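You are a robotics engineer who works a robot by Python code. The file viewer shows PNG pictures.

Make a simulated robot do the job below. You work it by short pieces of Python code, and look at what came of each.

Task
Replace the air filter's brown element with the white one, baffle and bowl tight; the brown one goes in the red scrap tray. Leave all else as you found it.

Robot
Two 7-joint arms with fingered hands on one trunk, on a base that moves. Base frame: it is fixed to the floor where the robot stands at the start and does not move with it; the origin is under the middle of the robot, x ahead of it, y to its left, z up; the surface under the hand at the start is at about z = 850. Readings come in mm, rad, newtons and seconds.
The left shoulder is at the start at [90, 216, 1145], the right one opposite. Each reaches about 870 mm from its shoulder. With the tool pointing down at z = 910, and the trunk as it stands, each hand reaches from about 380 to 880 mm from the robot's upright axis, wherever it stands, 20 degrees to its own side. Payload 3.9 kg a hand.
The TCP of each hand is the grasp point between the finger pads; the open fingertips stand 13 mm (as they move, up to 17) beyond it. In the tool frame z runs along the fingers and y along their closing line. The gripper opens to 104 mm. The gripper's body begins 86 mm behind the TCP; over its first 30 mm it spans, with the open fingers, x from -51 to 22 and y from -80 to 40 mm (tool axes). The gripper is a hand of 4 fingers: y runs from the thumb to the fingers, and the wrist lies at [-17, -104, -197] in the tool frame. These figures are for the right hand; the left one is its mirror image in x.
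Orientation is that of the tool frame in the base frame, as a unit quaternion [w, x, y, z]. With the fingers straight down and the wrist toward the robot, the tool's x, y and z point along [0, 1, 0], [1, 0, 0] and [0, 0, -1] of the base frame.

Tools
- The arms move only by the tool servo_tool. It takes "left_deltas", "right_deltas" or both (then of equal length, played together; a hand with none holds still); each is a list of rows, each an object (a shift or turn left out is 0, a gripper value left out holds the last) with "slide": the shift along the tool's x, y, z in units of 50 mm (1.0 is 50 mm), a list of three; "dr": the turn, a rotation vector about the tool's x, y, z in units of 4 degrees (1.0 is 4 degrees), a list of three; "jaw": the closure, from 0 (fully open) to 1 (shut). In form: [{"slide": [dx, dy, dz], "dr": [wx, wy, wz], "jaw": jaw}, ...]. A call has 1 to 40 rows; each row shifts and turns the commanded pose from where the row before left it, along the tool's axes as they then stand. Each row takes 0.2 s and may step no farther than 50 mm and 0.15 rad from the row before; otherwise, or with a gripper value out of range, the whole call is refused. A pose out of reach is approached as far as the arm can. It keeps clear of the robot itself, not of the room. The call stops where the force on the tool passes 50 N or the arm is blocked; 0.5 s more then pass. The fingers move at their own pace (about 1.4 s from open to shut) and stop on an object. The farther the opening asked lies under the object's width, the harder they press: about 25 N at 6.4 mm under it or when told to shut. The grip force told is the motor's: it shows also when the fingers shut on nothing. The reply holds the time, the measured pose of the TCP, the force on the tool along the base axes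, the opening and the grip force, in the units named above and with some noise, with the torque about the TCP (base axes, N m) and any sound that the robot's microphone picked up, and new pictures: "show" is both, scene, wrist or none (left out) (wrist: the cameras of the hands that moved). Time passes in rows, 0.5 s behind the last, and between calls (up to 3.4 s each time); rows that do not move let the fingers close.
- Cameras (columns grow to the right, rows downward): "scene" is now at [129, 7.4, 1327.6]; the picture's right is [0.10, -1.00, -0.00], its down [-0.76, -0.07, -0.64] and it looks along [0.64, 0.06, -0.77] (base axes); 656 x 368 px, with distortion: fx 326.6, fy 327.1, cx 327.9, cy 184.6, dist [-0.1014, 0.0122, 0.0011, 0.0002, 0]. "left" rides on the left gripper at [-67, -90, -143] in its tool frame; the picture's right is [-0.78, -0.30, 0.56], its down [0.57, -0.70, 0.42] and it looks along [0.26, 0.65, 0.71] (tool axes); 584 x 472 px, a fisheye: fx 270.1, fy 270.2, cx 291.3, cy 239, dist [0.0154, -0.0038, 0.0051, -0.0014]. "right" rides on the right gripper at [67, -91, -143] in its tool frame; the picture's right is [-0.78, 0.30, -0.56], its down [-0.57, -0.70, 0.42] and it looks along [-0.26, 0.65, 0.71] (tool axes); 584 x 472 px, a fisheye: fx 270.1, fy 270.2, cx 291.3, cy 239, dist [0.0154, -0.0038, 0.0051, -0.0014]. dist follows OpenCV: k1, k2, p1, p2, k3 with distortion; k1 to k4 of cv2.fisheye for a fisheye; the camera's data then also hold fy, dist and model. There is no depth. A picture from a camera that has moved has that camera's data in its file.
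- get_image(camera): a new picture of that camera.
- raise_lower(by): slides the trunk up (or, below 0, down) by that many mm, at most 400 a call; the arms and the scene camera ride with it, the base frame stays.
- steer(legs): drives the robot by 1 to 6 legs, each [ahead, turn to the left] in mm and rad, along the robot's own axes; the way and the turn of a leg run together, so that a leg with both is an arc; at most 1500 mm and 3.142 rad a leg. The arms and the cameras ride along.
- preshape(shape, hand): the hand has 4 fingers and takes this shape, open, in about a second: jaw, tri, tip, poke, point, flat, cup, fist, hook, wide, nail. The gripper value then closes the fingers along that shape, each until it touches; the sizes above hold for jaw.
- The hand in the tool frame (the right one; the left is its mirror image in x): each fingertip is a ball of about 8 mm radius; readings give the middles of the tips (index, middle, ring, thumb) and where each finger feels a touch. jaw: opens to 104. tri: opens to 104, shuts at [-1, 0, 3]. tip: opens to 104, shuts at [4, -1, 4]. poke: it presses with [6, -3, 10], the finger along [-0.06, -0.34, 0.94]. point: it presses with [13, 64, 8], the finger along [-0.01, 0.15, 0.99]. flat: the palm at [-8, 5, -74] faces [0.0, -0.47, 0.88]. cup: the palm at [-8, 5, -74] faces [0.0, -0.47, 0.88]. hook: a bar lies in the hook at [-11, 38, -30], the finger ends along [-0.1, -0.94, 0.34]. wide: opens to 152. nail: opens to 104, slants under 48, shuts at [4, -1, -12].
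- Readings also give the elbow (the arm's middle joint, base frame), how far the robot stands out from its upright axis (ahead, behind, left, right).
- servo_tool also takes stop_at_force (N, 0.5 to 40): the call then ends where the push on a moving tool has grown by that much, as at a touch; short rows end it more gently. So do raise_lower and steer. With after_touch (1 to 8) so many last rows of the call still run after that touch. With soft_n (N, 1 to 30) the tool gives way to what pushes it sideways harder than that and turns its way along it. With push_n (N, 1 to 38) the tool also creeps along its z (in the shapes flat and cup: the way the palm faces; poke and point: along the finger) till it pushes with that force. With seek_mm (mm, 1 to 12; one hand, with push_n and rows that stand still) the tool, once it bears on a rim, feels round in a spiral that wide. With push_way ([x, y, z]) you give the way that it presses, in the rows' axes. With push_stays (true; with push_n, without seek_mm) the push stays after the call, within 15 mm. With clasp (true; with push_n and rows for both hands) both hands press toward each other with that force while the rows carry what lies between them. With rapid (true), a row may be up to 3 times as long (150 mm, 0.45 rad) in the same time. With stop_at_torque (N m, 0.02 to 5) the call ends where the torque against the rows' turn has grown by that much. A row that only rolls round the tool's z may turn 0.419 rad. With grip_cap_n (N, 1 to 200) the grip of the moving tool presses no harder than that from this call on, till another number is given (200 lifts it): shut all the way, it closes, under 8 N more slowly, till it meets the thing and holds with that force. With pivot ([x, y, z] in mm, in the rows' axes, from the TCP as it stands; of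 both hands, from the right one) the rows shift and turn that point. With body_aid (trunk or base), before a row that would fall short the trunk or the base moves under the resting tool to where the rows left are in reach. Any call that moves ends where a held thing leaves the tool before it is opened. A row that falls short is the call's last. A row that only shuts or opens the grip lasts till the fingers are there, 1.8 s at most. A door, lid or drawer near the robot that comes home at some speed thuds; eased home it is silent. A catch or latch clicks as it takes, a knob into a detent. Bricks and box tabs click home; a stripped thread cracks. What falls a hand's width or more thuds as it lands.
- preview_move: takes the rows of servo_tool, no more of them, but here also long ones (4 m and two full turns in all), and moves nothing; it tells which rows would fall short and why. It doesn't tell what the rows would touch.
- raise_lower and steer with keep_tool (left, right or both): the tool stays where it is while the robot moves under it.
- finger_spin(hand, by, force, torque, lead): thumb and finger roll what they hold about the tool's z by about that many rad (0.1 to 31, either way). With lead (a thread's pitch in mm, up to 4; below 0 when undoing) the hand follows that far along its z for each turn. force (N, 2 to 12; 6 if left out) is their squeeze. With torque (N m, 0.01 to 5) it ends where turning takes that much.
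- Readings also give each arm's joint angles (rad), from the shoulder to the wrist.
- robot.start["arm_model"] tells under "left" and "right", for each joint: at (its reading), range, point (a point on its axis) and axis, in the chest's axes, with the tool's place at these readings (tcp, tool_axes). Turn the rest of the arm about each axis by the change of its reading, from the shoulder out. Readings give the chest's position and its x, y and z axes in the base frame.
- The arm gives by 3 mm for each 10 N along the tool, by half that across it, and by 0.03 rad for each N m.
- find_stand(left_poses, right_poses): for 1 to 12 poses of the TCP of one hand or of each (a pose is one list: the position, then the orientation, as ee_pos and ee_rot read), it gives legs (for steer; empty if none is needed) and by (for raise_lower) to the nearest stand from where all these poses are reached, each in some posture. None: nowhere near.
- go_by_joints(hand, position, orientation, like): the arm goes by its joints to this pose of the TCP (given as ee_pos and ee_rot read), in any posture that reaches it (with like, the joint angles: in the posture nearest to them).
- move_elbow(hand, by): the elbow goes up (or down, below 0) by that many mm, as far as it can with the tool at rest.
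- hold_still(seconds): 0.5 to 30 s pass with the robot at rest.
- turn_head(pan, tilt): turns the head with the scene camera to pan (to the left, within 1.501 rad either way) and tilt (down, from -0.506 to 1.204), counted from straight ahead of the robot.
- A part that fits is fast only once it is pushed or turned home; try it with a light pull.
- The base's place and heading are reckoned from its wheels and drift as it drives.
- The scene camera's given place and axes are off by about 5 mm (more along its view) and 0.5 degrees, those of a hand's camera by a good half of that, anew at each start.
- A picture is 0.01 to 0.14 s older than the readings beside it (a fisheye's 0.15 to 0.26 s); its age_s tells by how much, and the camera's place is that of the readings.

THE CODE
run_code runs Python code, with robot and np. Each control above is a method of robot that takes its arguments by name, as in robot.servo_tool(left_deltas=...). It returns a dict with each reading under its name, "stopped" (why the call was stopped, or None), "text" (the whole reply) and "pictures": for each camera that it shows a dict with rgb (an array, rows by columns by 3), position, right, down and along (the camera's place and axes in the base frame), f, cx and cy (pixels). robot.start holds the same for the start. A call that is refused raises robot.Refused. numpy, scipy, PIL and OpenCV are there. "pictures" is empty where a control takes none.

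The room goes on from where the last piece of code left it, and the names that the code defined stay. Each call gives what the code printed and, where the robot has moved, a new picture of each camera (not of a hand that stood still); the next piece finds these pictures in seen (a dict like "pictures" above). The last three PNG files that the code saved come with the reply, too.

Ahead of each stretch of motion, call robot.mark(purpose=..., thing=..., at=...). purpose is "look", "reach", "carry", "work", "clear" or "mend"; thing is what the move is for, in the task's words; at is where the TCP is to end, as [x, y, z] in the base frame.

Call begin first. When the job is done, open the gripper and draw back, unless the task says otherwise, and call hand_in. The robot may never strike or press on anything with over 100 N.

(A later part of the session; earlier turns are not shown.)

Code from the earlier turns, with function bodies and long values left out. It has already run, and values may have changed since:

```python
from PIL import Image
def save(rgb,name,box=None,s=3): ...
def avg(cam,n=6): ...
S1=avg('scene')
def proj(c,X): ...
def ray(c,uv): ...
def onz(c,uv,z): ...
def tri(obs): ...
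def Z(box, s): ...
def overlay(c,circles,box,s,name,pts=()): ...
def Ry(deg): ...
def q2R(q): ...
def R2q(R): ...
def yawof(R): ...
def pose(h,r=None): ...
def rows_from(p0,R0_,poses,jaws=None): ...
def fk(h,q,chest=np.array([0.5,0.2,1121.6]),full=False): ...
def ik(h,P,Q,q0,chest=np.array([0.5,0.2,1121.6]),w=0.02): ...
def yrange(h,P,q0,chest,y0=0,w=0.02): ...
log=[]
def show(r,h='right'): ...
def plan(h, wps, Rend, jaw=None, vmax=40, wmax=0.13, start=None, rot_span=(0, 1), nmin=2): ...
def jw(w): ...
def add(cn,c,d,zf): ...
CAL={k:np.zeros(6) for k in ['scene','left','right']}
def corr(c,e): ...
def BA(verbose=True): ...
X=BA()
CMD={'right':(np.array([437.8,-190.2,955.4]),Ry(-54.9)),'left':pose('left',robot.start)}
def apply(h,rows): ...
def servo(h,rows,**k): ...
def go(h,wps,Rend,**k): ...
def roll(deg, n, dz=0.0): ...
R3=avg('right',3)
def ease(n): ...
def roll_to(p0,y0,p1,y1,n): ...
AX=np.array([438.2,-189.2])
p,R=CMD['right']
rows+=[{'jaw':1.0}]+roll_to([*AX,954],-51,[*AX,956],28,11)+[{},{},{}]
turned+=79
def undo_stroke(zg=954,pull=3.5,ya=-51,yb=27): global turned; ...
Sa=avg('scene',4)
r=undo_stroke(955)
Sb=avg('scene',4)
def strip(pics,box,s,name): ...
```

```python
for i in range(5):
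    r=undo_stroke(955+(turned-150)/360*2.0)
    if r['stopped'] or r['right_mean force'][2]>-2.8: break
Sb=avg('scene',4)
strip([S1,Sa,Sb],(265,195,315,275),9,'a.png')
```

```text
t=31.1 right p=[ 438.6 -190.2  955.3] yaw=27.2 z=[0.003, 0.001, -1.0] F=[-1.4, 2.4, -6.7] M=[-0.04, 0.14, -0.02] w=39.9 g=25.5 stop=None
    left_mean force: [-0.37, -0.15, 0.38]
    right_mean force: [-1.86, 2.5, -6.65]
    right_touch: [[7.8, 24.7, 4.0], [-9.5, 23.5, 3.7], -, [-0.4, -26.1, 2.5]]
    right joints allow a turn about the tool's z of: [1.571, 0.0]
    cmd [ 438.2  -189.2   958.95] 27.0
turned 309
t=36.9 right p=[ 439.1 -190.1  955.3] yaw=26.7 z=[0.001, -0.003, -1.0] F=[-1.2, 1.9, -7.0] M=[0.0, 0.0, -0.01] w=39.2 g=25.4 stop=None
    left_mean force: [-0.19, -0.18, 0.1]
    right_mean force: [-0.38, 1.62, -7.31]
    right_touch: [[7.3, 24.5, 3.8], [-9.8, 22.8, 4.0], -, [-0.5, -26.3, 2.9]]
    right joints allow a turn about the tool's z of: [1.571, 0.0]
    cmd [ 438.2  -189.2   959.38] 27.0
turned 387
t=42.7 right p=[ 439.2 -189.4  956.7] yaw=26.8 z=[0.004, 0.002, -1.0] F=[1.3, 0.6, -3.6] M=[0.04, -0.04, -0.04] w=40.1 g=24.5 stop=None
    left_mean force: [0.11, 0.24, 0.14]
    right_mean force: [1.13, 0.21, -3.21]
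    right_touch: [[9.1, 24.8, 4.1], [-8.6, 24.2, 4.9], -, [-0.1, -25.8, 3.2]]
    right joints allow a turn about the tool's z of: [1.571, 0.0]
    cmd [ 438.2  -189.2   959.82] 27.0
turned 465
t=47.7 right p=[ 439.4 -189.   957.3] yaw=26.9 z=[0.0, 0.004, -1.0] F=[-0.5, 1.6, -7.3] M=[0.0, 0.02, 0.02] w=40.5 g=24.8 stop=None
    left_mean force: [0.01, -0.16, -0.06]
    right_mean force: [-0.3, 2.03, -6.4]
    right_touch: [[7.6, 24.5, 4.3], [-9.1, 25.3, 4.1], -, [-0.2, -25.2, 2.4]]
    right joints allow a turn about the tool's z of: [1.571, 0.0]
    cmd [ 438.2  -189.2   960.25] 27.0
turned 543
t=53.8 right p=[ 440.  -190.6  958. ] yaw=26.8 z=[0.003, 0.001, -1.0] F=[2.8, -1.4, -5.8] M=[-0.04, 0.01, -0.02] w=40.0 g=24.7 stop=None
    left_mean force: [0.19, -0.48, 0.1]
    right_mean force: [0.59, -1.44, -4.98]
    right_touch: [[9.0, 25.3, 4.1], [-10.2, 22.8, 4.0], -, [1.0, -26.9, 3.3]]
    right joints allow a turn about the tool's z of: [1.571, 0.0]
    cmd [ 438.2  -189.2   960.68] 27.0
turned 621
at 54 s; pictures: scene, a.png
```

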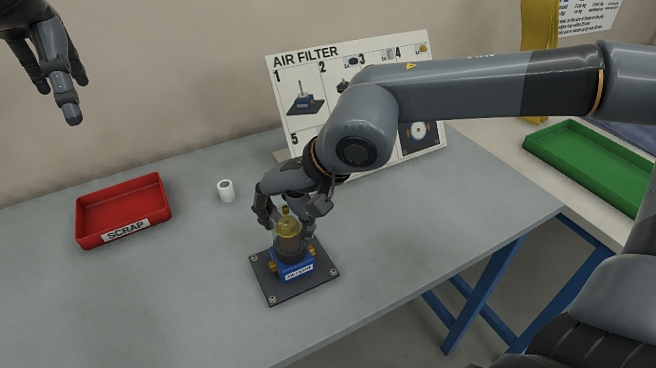

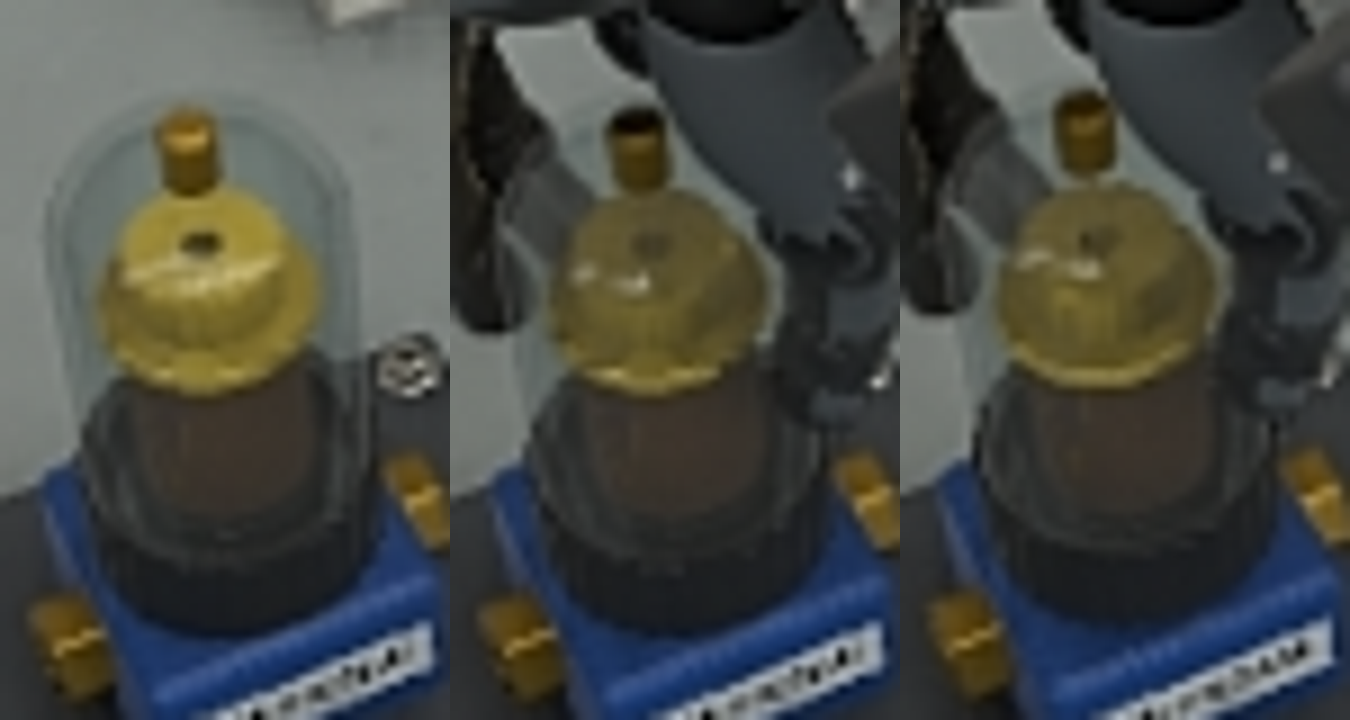

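```python
for i in range(5):
    r=undo_stroke(955+(turned-150)/360*2.0)
    if r['stopped'] or r['right_mean force'][2]>-2.5: break
Sb=avg('scene',4)
strip([S1,Sa,Sb],(265,195,315,275),9,'a.png')
```

```text
t=59.6 right p=[ 437.4 -188.3  957.3] yaw=27.1 z=[0.002, -0.001, -1.0] F=[-1.6, 2.9, -2.0] M=[0.03, 0.02, -0.05] w=39.7 g=25.0 stop=None
    left_mean force: [-0.07, 0.29, -0.08]
    right_mean force: [-1.02, 3.4, -3.18]
    right_touch: [[8.4, 25.3, 3.7], [-8.7, 25.1, 3.5], -, [-0.3, -25.8, 3.1]]
    right joints allow a turn about the tool's z of: [1.571, 0.0]
    cmd [ 438.2  -189.2   961.12] 27.0
turned 699
t=65.4 right p=[ 439.5 -189.2  956.6] yaw=26.9 z=[0.004, -0.0, -1.0] F=[-0.7, 1.9, -7.0] M=[0.0, -0.02, -0.03] w=39.2 g=24.6 stop=None
    left_mean force: [0.15, -0.13, -0.02]
    right_mean force: [-0.38, 1.97, -5.63]
    right_touch: [[8.4, 25.0, 4.3], [-10.4, 22.9, 4.3], -, [1.3, -26.7, 3.5]]
    right joints allow a turn about the tool's z of: [1.571, 0.0]
    cmd [ 438.2  -189.2   961.55] 27.0
turned 777
t=71.2 right p=[ 439.4 -190.7  958.2] yaw=26.9 z=[0.003, 0.005, -1.0] F=[1.6, -0.1, -6.6] M=[0.01, -0.01, -0.06] w=39.7 g=24.6 stop=None
    left_mean force: [0.05, -0.19, 0.36]
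    right_mean force: [1.18, 0.85, -5.61]
    right_touch: [[8.0, 24.3, 3.6], [-9.1, 23.7, 4.2], -, [0.7, -27.1, 3.2]]
    right joints allow a turn about the tool's z of: [1.571, 0.0]
    cmd [ 438.2  -189.2   961.98] 27.0
turned 855
t=77.0 right p=[ 437.4 -189.   958.2] yaw=27.3 z=[0.001, 0.002, -1.0] F=[-1.7, 1.9, -2.7] M=[-0.07, 0.12, -0.03] w=40.3 g=25.6 stop=None
    left_mean force: [0.08, -0.18, -0.2]
    right_mean force: [-3.1, 3.54, -3.29]
    right_touch: [[6.5, 24.6, 4.4], [-9.4, 24.3, 3.8], -, [-0.2, -25.7, 3.7]]
    right joints allow a turn about the tool's z of: [1.571, 0.0]
    cmd [ 438.2  -189.2   962.42] 27.0
turned 933
t=82.4 right p=[ 439.3 -189.5  957.5] yaw=26.9 z=[0.002, 0.003, -1.0] F=[-1.5, 1.5, -7.6] M=[-0.03, 0.04, 0.0] w=39.8 g=24.9 stop=None
    left_mean force: [-0.16, 0.2, -0.01]
    right_mean force: [-0.75, 1.47, -6.01]
    right_touch: [[9.4, 24.9, 3.9], [-9.9, 23.4, 3.5], -, [0.8, -26.6, 3.5]]
    right joints allow a turn about the tool's z of: [1.571, 0.0]
    cmd [ 438.2  -189.2   962.85] 27.0
turned 1011
at 82 s; pictures: scene, a.png
```

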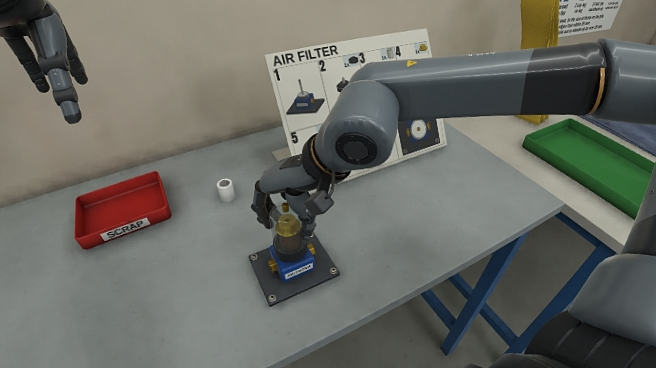

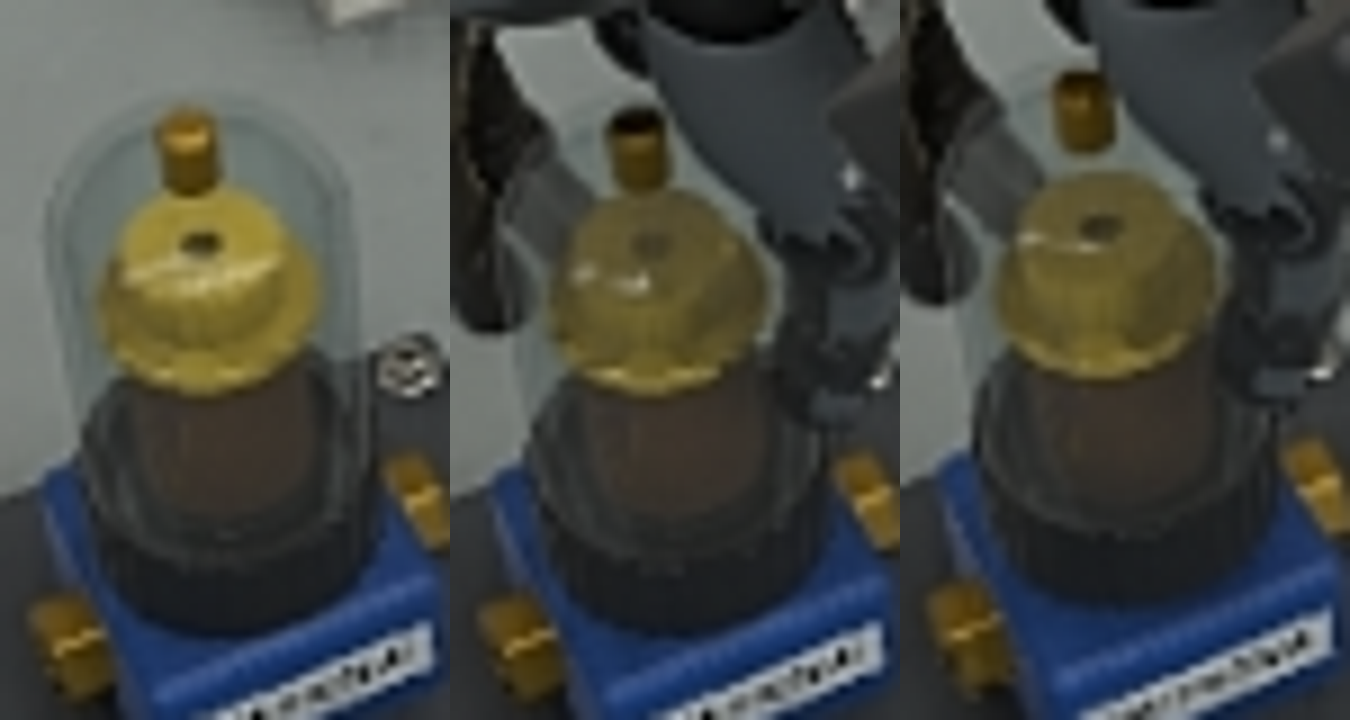

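```python
for x in log[4:]: print(x['time'],x['chest position'],x['robot x, y, heading'],x['right_ee_pos'],x['left_ee_pos'],x['trunk travel left (down, up)'],x['right_joint angles'])
print(Sb['position'],S1['position'])
overlay(corr(Sb,CAL['scene']),[(*AX,967,14)],(240,195,350,315),8,'a.png',pts=[X[k] for k in ['FL','BL','BR','FR','hole']])
```

```text
9.2 [-0.0, -0.9, 1120.8] [0.2, 0.3, 0.003] [437.5, -190.0, 954.9] [576.3, 9.8, 1183.6] [-575.0, 365.0] [-0.812, 2.522, 0.995, 2.117, -1.632, 1.377, -1.131]
9.9 [-0.0, -0.9, 1120.8] [0.2, 0.3, 0.003] [437.5, -190.4, 955.0] [576.3, 9.7, 1183.6] [-575.0, 365.0] [-0.799, 2.482, 0.984, 2.147, -1.667, 1.332, -1.216]
10.8 [-0.0, -0.7, 1120.3] [0.2, 0.3, 0.003] [438.9, -189.4, 954.7] [578.3, 9.9, 1183.2] [-575.0, 365.0] [-0.794, 2.328, 0.974, 2.227, -1.766, 1.175, -1.518]
12.2 [0.4, -0.2, 1120.3] [0.2, 0.3, 0.003] [438.9, -189.4, 955.2] [578.7, 10.2, 1183.0] [-575.0, 365.0] [-0.827, 2.021, 0.855, 2.199, -1.531, 0.719, -2.684]
19.9 [-0.6, 0.1, 1122.9] [0.2, 0.3, 0.003] [438.6, -189.3, 954.6] [578.2, 10.1, 1183.3] [-575.0, 365.0] [-0.812, 2.019, 0.805, 2.171, -1.426, 0.679, -2.868]
25.3 [1.2, -0.5, 1121.1] [0.2, 0.3, 0.003] [437.3, -187.9, 956.1] [578.9, 10.1, 1182.0] [-575.0, 365.0] [-0.803, 2.014, 0.815, 2.183, -1.452, 0.7, -2.82]
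31.1 [0.9, -0.7, 1121.3] [0.2, 0.3, 0.003] [438.6, -190.2, 955.3] [578.6, 9.9, 1182.2] [-575.0, 365.0] [-0.827, 2.012, 0.831, 2.176, -1.447, 0.693, -2.838]
36.9 [0.4, -0.4, 1121.0] [0.2, 0.3, 0.003] [439.1, -190.1, 955.3] [578.8, 9.8, 1182.0] [-575.0, 365.0] [-0.794, 2.018, 0.806, 2.18, -1.45, 0.7, -2.819]
42.7 [1.5, -0.1, 1119.9] [0.2, 0.3, 0.003] [439.2, -189.4, 956.7] [578.8, 9.6, 1182.1] [-574.0, 366.0] [-0.784, 2.012, 0.799, 2.182, -1.443, 0.7, -2.829]
47.7 [1.4, 0.4, 1120.5] [0.2, 0.3, 0.003] [439.4, -189.0, 957.3] [578.9, 9.7, 1182.0] [-574.0, 366.0] [-0.815, 2.007, 0.829, 2.18, -1.442, 0.702, -2.833]
53.8 [1.8, -0.1, 1120.3] [0.2, 0.3, 0.003] [440.0, -190.6, 958.0] [578.4, 10.4, 1183.2] [-573.0, 367.0] [-0.827, 2.011, 0.843, 2.178, -1.45, 0.705, -2.824]
59.6 [1.0, 0.8, 1120.2] [0.2, 0.3, 0.003] [437.4, -188.3, 957.3] [577.0, 11.1, 1183.9] [-573.0, 367.0] [-0.801, 2.011, 0.817, 2.182, -1.445, 0.703, -2.829]
65.4 [1.0, -0.6, 1119.9] [0.2, 0.3, 0.003] [439.5, -189.2, 956.6] [577.3, 10.9, 1183.7] [-573.0, 367.0] [-0.817, 2.011, 0.834, 2.178, -1.449, 0.703, -2.826]
71.2 [1.3, -1.0, 1119.8] [0.2, 0.3, 0.003] [439.4, -190.7, 958.2] [579.0, 10.9, 1182.5] [-572.0, 368.0] [-0.752, 2.012, 0.773, 2.183, -1.436, 0.702, -2.831]
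77.0 [0.6, 0.4, 1118.7] [0.1, 0.3, 0.003] [437.4, -189.0, 958.2] [577.8, 10.5, 1182.4] [-572.0, 368.0] [-0.794, 2.011, 0.815, 2.178, -1.433, 0.709, -2.84]
82.4 [0.6, -0.9, 1117.5] [0.2, 0.3, 0.003] [439.3, -189.5, 957.5] [577.6, 10.1, 1181.8] [-571.0, 369.0] [-0.785, 2.011, 0.81, 2.178, -1.433, 0.71, -2.833]
[ 122.7  -49.4 1336. ] [ 121.9  -49.2 1340.4]
at 82 s; pictures: a.png
```

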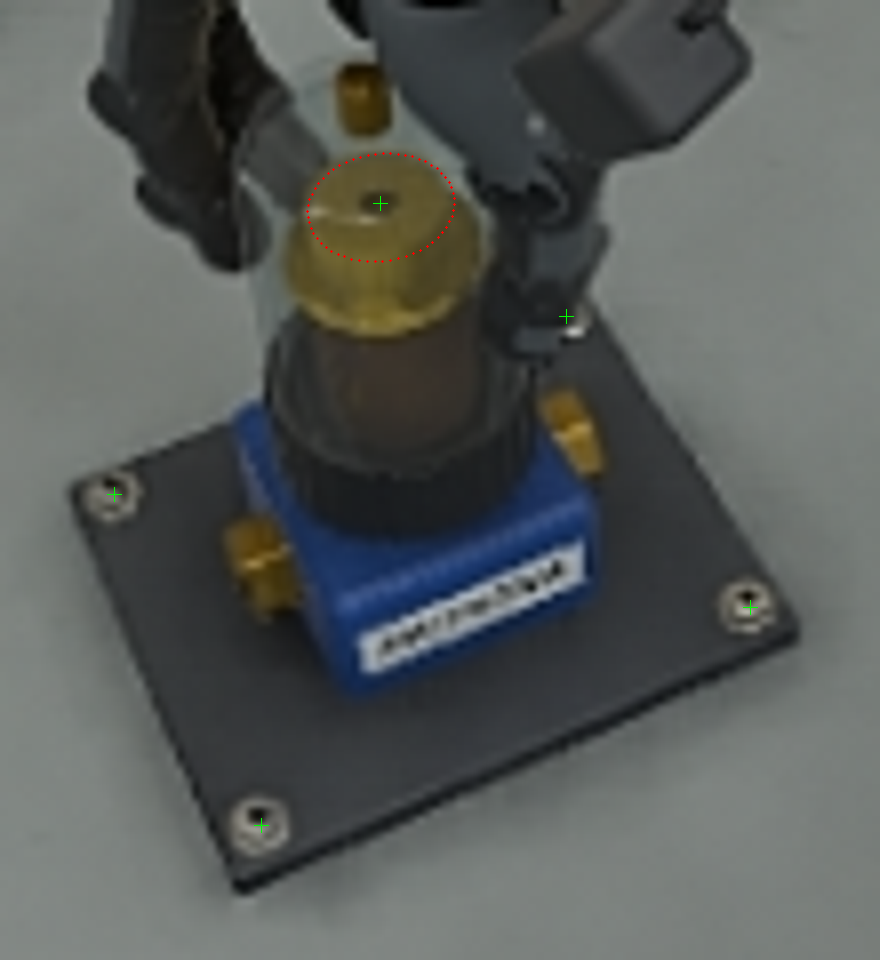

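```python
for i in range(4):
    r=undo_stroke(955+(turned-150)/360*2.0)
    if r['stopped'] or r['right_mean force'][2]>-2.2: break
Sb=avg('scene',4)
strip([S1,Sa,Sb],(265,190,315,275),9,'a.png')
```

```text
t=88.2 right p=[ 439.6 -189.8  957.4] yaw=27.2 z=[0.002, 0.003, -1.0] F=[-2.2, 1.1, -6.4] M=[-0.02, 0.01, -0.02] w=39.1 g=25.0 stop=None
    left_mean force: [0.18, 0.41, 0.25]
    right_mean force: [-0.56, 1.27, -6.24]
    right_touch: [[7.9, 24.2, 4.2], [-8.9, 24.2, 4.3], -, [-0.6, -26.2, 3.1]]
    right joints allow a turn about the tool's z of: [1.571, 0.0]
    cmd [ 438.2  -189.2   963.28] 27.0
turned 1089
t=93.6 right p=[ 439.2 -189.5  957.9] yaw=27.1 z=[-0.001, -0.002, -1.0] F=[-4.2, 2.5, -4.0] M=[0.03, 0.08, -0.05] w=40.4 g=24.6 stop=None
    left_mean force: [-0.32, 0.06, 0.13]
    right_mean force: [-3.5, 3.19, -4.58]
    right_touch: [[6.4, 24.7, 4.2], [-10.0, 24.3, 4.1], -, [1.6, -25.9, 3.4]]
    right joints allow a turn about the tool's z of: [1.571, 0.0]
    cmd [ 438.2  -189.2   963.72] 27.0
turned 1167
t=99.6 right p=[ 439.1 -189.4  958. ] yaw=26.8 z=[0.003, 0.001, -1.0] F=[-0.4, 3.7, -5.4] M=[-0.01, 0.0, -0.04] w=39.1 g=24.9 stop=None
    left_mean force: [-0.13, 0.35, 0.21]
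    right_mean force: [-0.56, 2.93, -5.12]
    right_touch: [[7.5, 23.6, 4.0], [-8.6, 25.5, 3.8], -, [-1.4, -26.0, 2.0]]
    right joints allow a turn about the tool's z of: [1.571, 0.0]
    cmd [ 438.2  -189.2   964.15] 27.0
turned 1245
t=105.8 right p=[ 438.8 -188.9  960.3] yaw=26.9 z=[0.002, -0.001, -1.0] F=[-1.5, 1.2, -3.3] M=[0.01, 0.0, -0.04] w=39.2 g=25.0 stop=None
    left_mean force: [0.21, -0.05, 0.37]
    right_mean force: [-1.47, 1.69, -2.85]
    right_touch: [[7.3, 25.9, 3.6], [-10.3, 24.2, 3.9], -, [0.4, -26.2, 3.4]]
    right joints allow a turn about the tool's z of: [1.571, 0.0]
    cmd [ 438.2  -189.2   964.58] 27.0
turned 1323
at 106 s; pictures: scene, a.png
```

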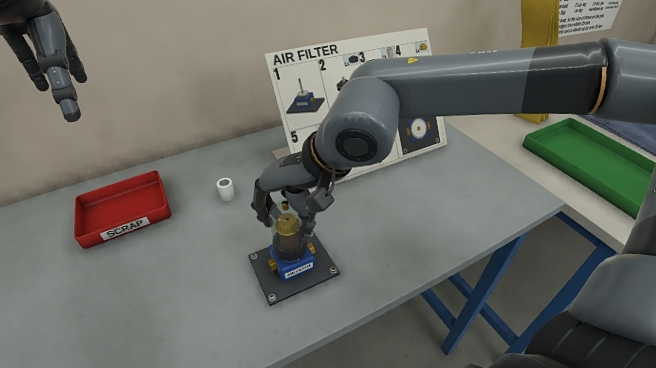

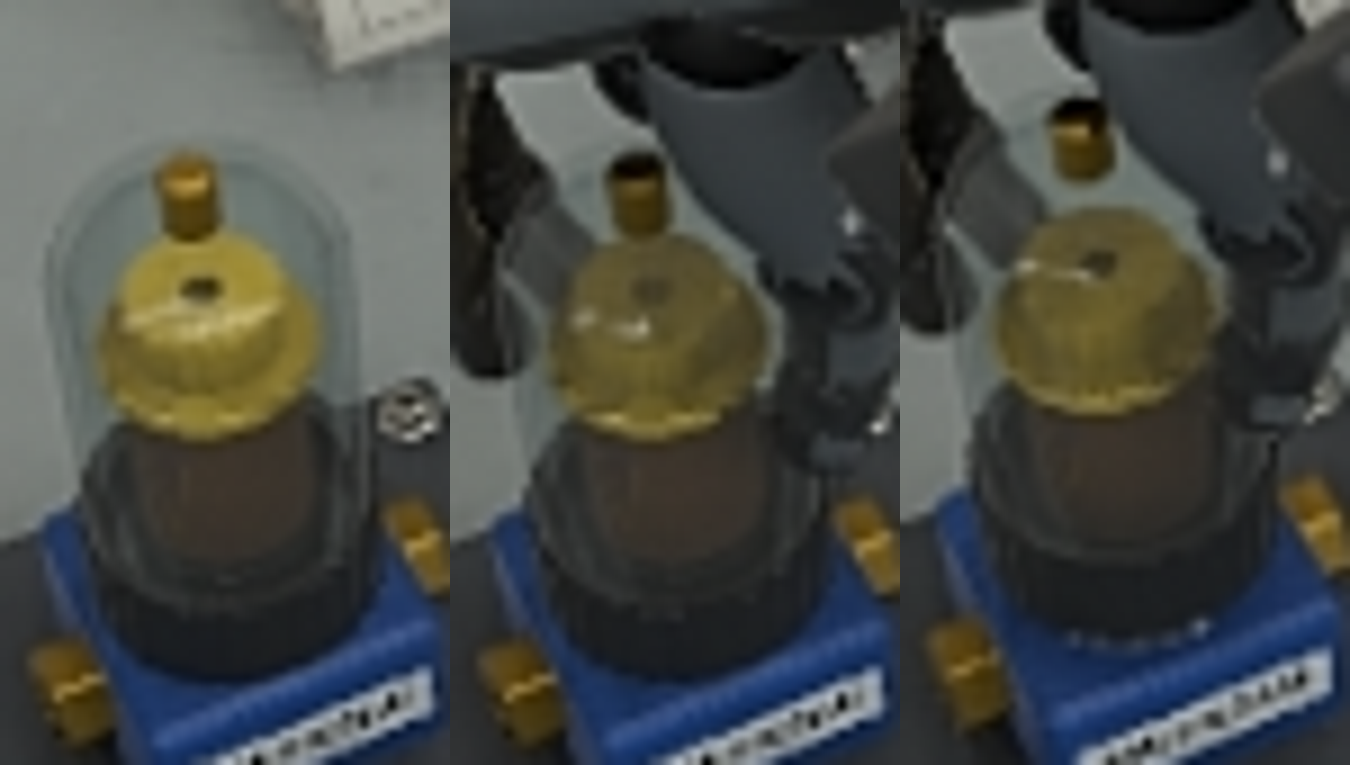

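```python
for i in range(4):
    r=undo_stroke(955+(turned-150)/360*2.0+1,pull=4)
    if r['stopped'] or r['right_mean force'][2]>-2.2: break
Sb=avg('scene',4)
strip([S1,Sa,Sb],(265,190,315,275),9,'a.png')
```

```text
t=111.2 right p=[ 438.5 -189.   960.7] yaw=27.1 z=[0.0, 0.0, -1.0] F=[-3.4, 0.2, -8.8] M=[-0.03, 0.06, -0.01] w=40.1 g=25.3 stop=None
    left_mean force: [0.11, -0.2, -0.04]
    right_mean force: [-2.35, 0.93, -7.79]
    right_touch: [[7.8, 24.1, 3.6], [-8.4, 25.2, 4.1], -, [0.7, -25.6, 2.9]]
    right joints allow a turn about the tool's z of: [1.571, 0.0]
    cmd [ 438.2  -189.2   966.52] 27.0
turned 1401
t=116.6 right p=[ 437.5 -189.4  962.2] yaw=27.1 z=[-0.002, 0.001, -1.0] F=[0.0, -0.2, -1.1] M=[0.02, -0.01, 0.02] w=40.1 g=24.9 stop=None
    left_mean force: [-0.1, -0.12, 0.29]
    right_mean force: [-0.36, 0.3, -0.48]
    right_touch: [[7.7, 24.9, 3.2], [-9.8, 24.5, 3.8], -, [0.8, -26.4, 2.4]]
    right joints allow a turn about the tool's z of: [1.571, 0.0]
    cmd [ 438.2  -189.2   966.95] 27.0
turned 1479
at 117 s; pictures: scene, right, a.png
```

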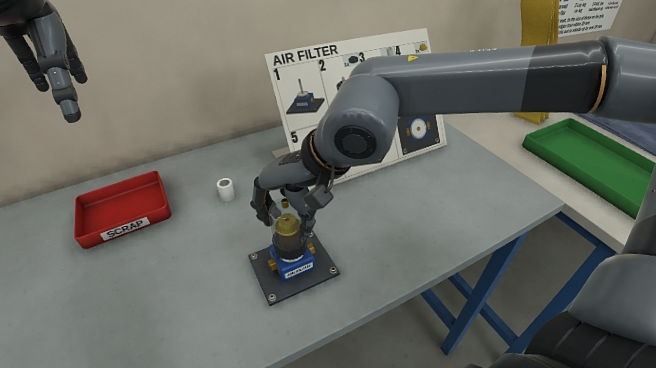

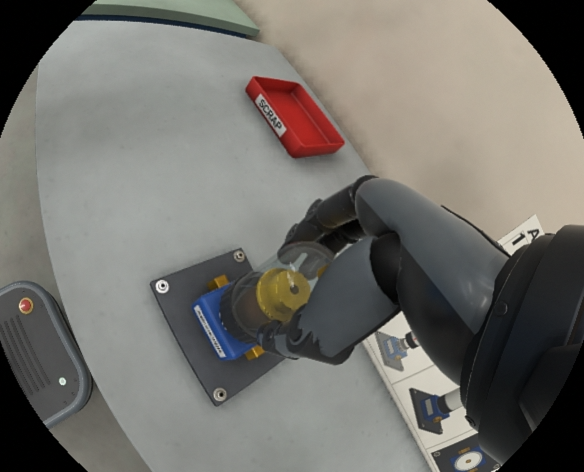

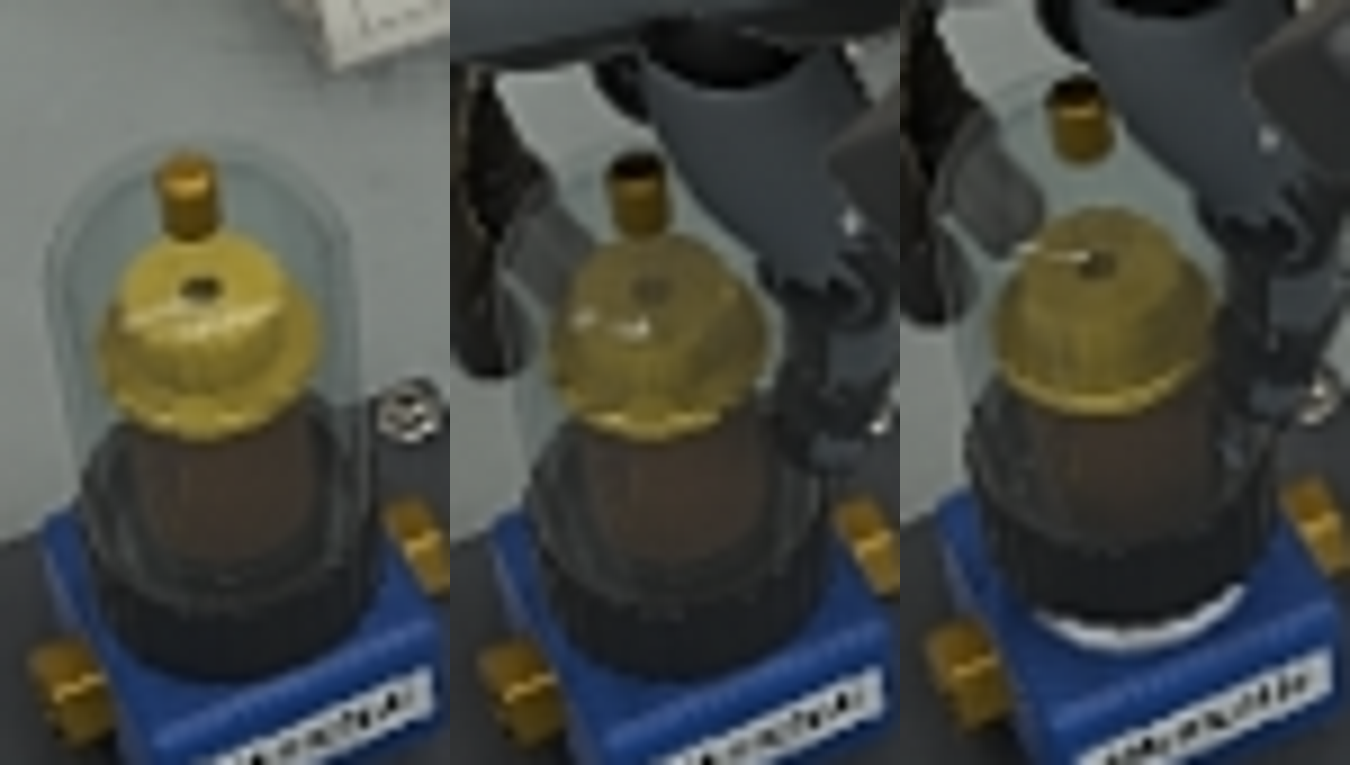

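```python
R4=avg('right',4); bowl_off=(pose('right'),r['right_fingertips'])
print(r['right_fingertips'])
Sc=corr(S1,CAL['scene'])
for uv in [(270,367),(420,290),(562,206),(302,196),(446,147)]: print(uv,onz(Sc,uv,849))
overlay(corr(R4,CAL['right']),[(437.5,-189.4,905,27),(437.5,-189.4,921,27),(437.5,-189.4,990,26.3),(437.4,-188.7,969,14)],(140,220,360,420),5,'a.png',pts=[X[k] for k in ['FL','BL','BR','FR','hole']])
overlay(corr(R3,CAL['right']),[(437.5,-189.4,893,27),(437.4,-188.7,969,14)],(140,220,360,420),5,'b.png',pts=[X[k] for k in ['FL','BL','BR','FR','hole']])
overlay(corr(Sb,CAL['scene']),[(437.5,-189.4,905,27),(437.5,-189.4,893,21.5)],(240,190,350,315),8,'c.png',pts=[(437.5,-189.4,1009.4)])
```

```text
[[8.3, 29.3, 3.8], [-11.8, 28.8, 3.9], [-29.5, -4.8, -64.0], [0.0, -30.9, 2.6]]
(270, 367) [307.63 -75.8  849.  ]
(420, 290) [ 276.27 -342.    849.  ]
(562, 206) [ 233.87 -755.33  849.  ]
(302, 196) [ 588.85 -296.83  849.  ]
(446, 147) [ 536.59 -711.25  849.  ]
at 117 s; pictures: a.png, b.png, c.png
```

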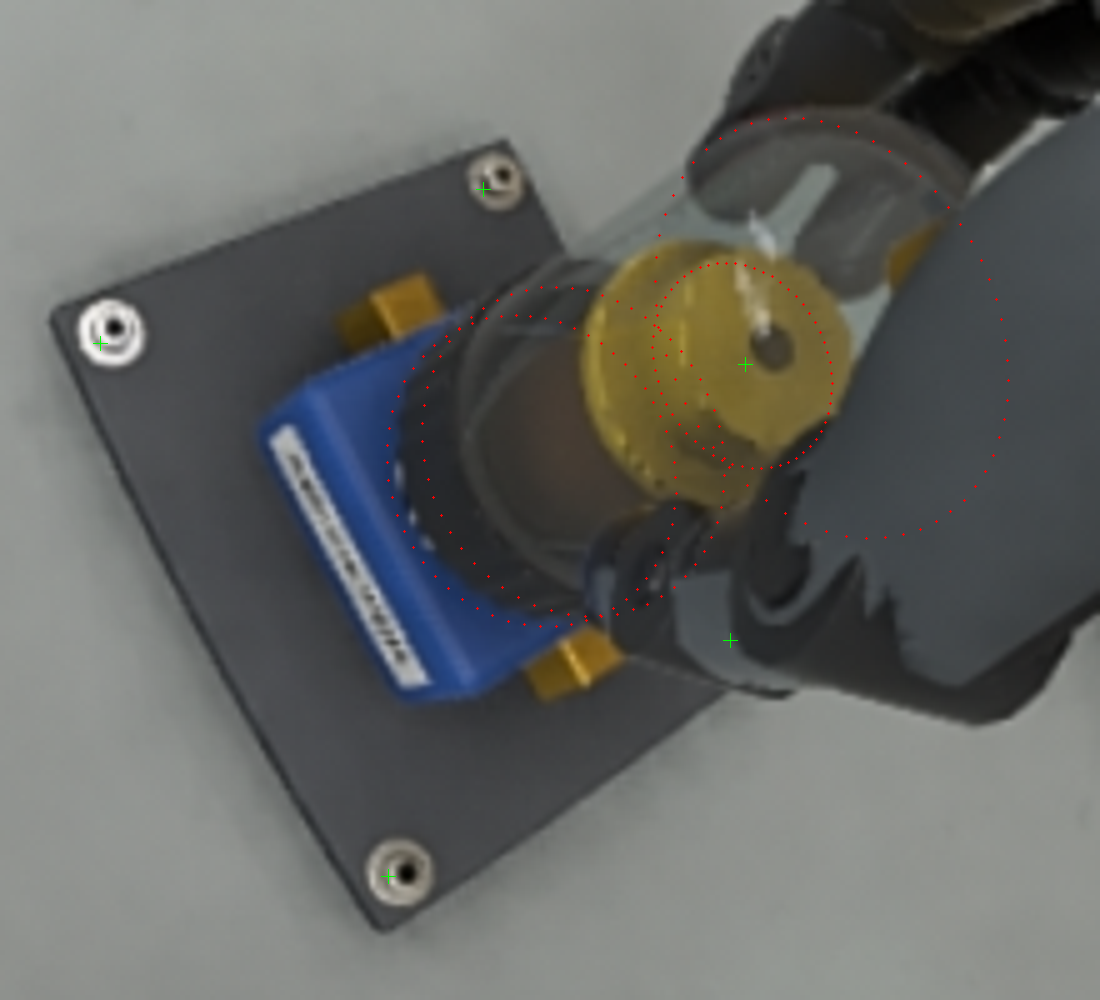

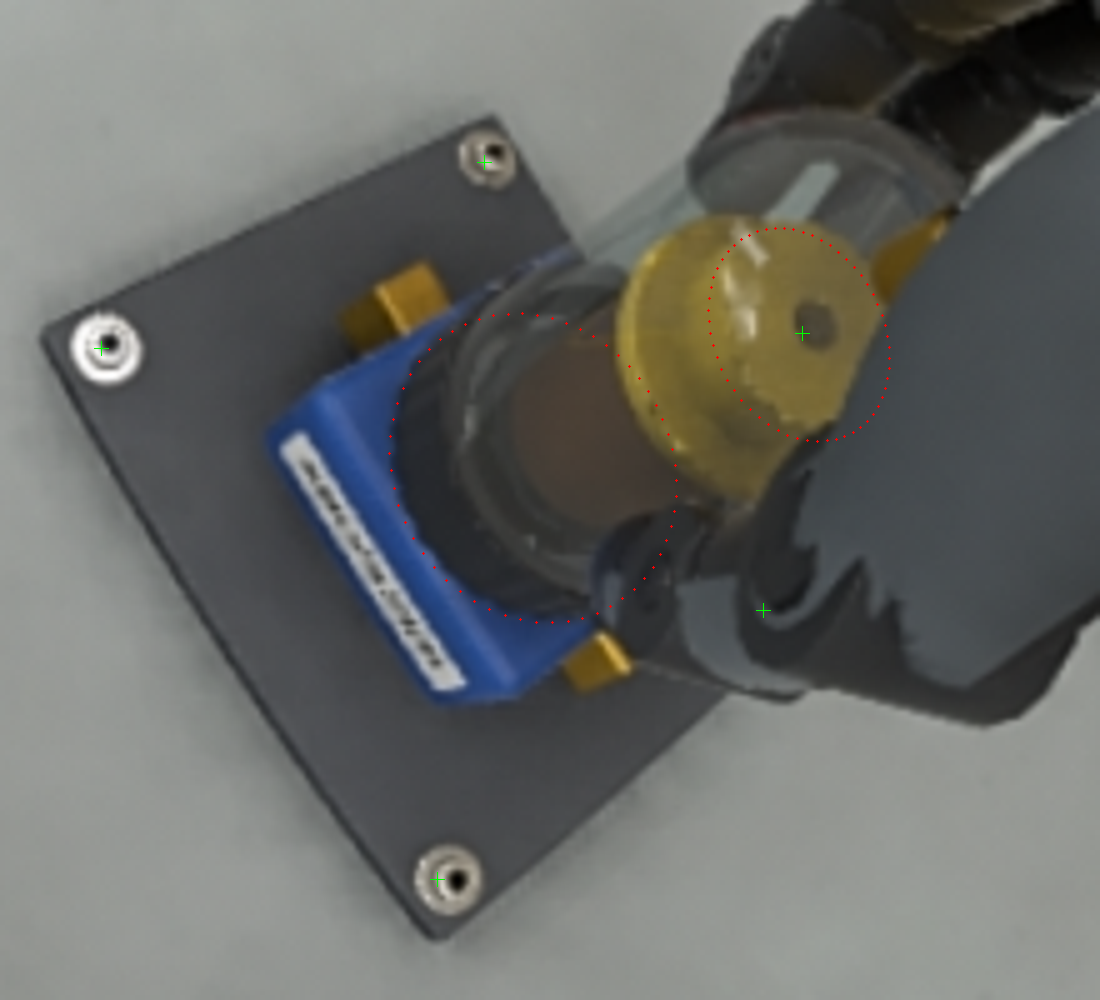

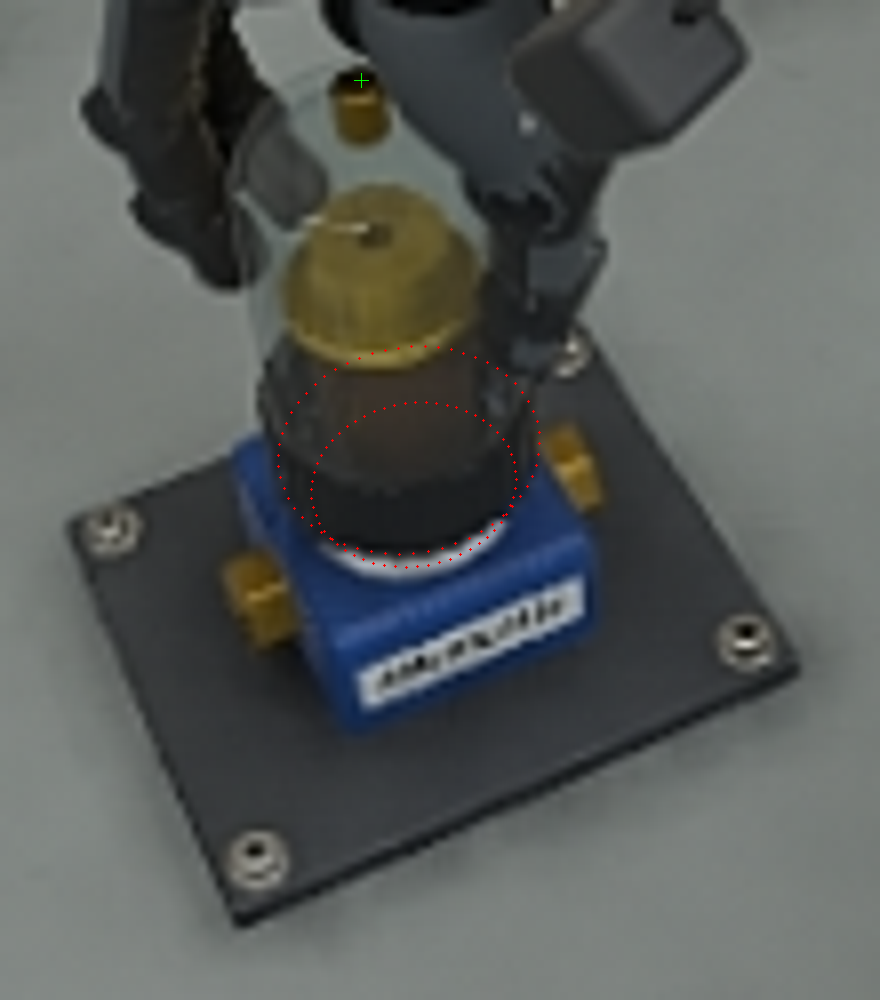

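```python
add('right',R3,dict(FL=(106,348),FR=(449,880),BL=(487,158),hole=(816,325)),Z((140,220),5))
add('right',R4,dict(FL=(111,332),FR=(400,872),BL=(496,181),hole=(771,348)),Z((140,220),5))
CMD['right']=(np.array([437.8,-189.3,962.5]),Ry(27))
BP=np.array([425.,-335.])
robot.mark(purpose="carry", thing="bowl: off the filter, on to the bench", at=[*BP,905])
p,R=CMD['right']
up=[(np.array([437.8,-189.3,z]),R) for z in [967,975,986,999,1013,1027,1041]]
rows=rows_from(p,R,up)
rows2=plan('right',[[436,-205,1053],[428,-300,1040],[*BP,985],[*BP,922]],Ry(5),start=up[-1],vmax=35,rot_span=(0,0.7))
print(robot.preview_move(right_deltas=rows+rows2)['text'])
r=servo('right',rows+rows2,) 
Rb=avg('right',2)
r=servo('right',[{'slide':[0,0,3/50]}]*9,stop_at_force=3)
```

```text
every row is in reach
right fingertips at the last pose, as now bent (base frame): [[453.0, -323.0, 919.0], [455.0, -343.0, 919.0], [423.0, -365.0, 987.0], [394.0, -337.0, 920.0]]
t=120.4 right p=[ 426.1 -335.6  923.2] yaw=4.8 z=[-0.003, 0.003, -1.0] F=[0.2, -0.3, -1.0] M=[-0.02, 0.0, 0.03] w=40.1 g=25.3 stop=None
    right_touch: [[8.7, 25.2, 4.2], [-9.3, 23.5, 3.6], -, [0.7, -25.5, 3.1]]
    right joints allow a turn about the tool's z of: [5.934, 0.0]
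    cmd [ 425. -335.  922.] 5.0
t=122.4 right p=[ 427.1 -334.9  908.4] yaw=4.8 z=[-0.0, 0.003, -1.0] F=[0.6, -1.1, 0.8] M=[-0.03, -0.04, 0.02] w=39.8 g=25.4 stop=stopped in row 7 (right hand): the force on the tool changed by as much as was asked; the commanded pose now lies on the row's line, as far along as the tool got
    right_touch: [[8.2, 25.5, 4.4], [-9.0, 24.8, 3.8], -, [0.6, -26.3, 3.1]]
    right joints allow a turn about the tool's z of: [5.934, 0.0]
    stopped in row 7 (right hand): the force on the tool changed by as much as was asked; the commanded pose now lies on the row's line, as far along as the tool got
    cmd [ 427.1 -334.9  908.4] 4.8
at 122 s; pictures: scene, right
```

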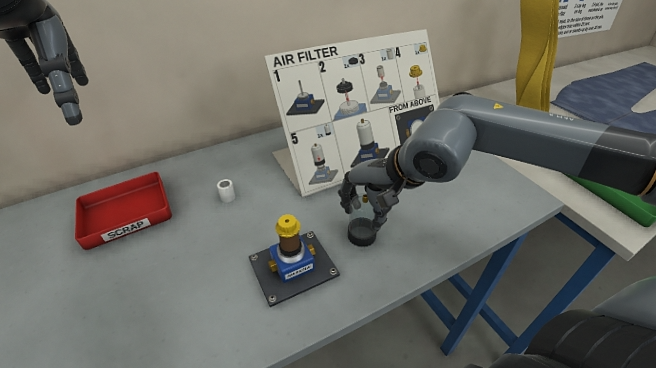

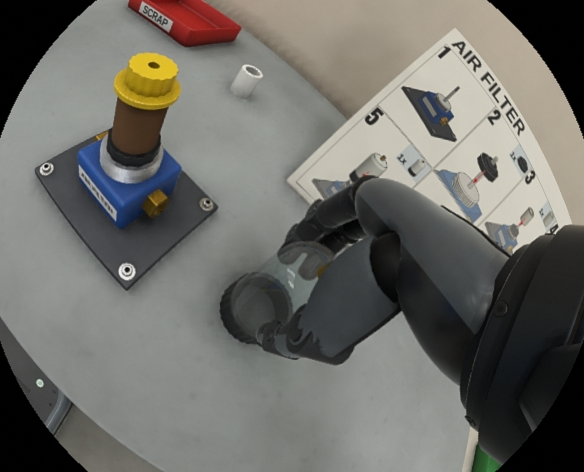

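```python
bowl_down=pose('right')
R5=avg('right',4); S3=avg('scene',4)
save(R5['rgb'],'a.png',(25,40,230,300),5)
save(S3['rgb'],'b.png',(240,195,390,315),8)
save(R5['rgb'],'c.png',(220,55,275,110),12)
```

```text
at 122 s; pictures: a.png, b.png, c.png
```

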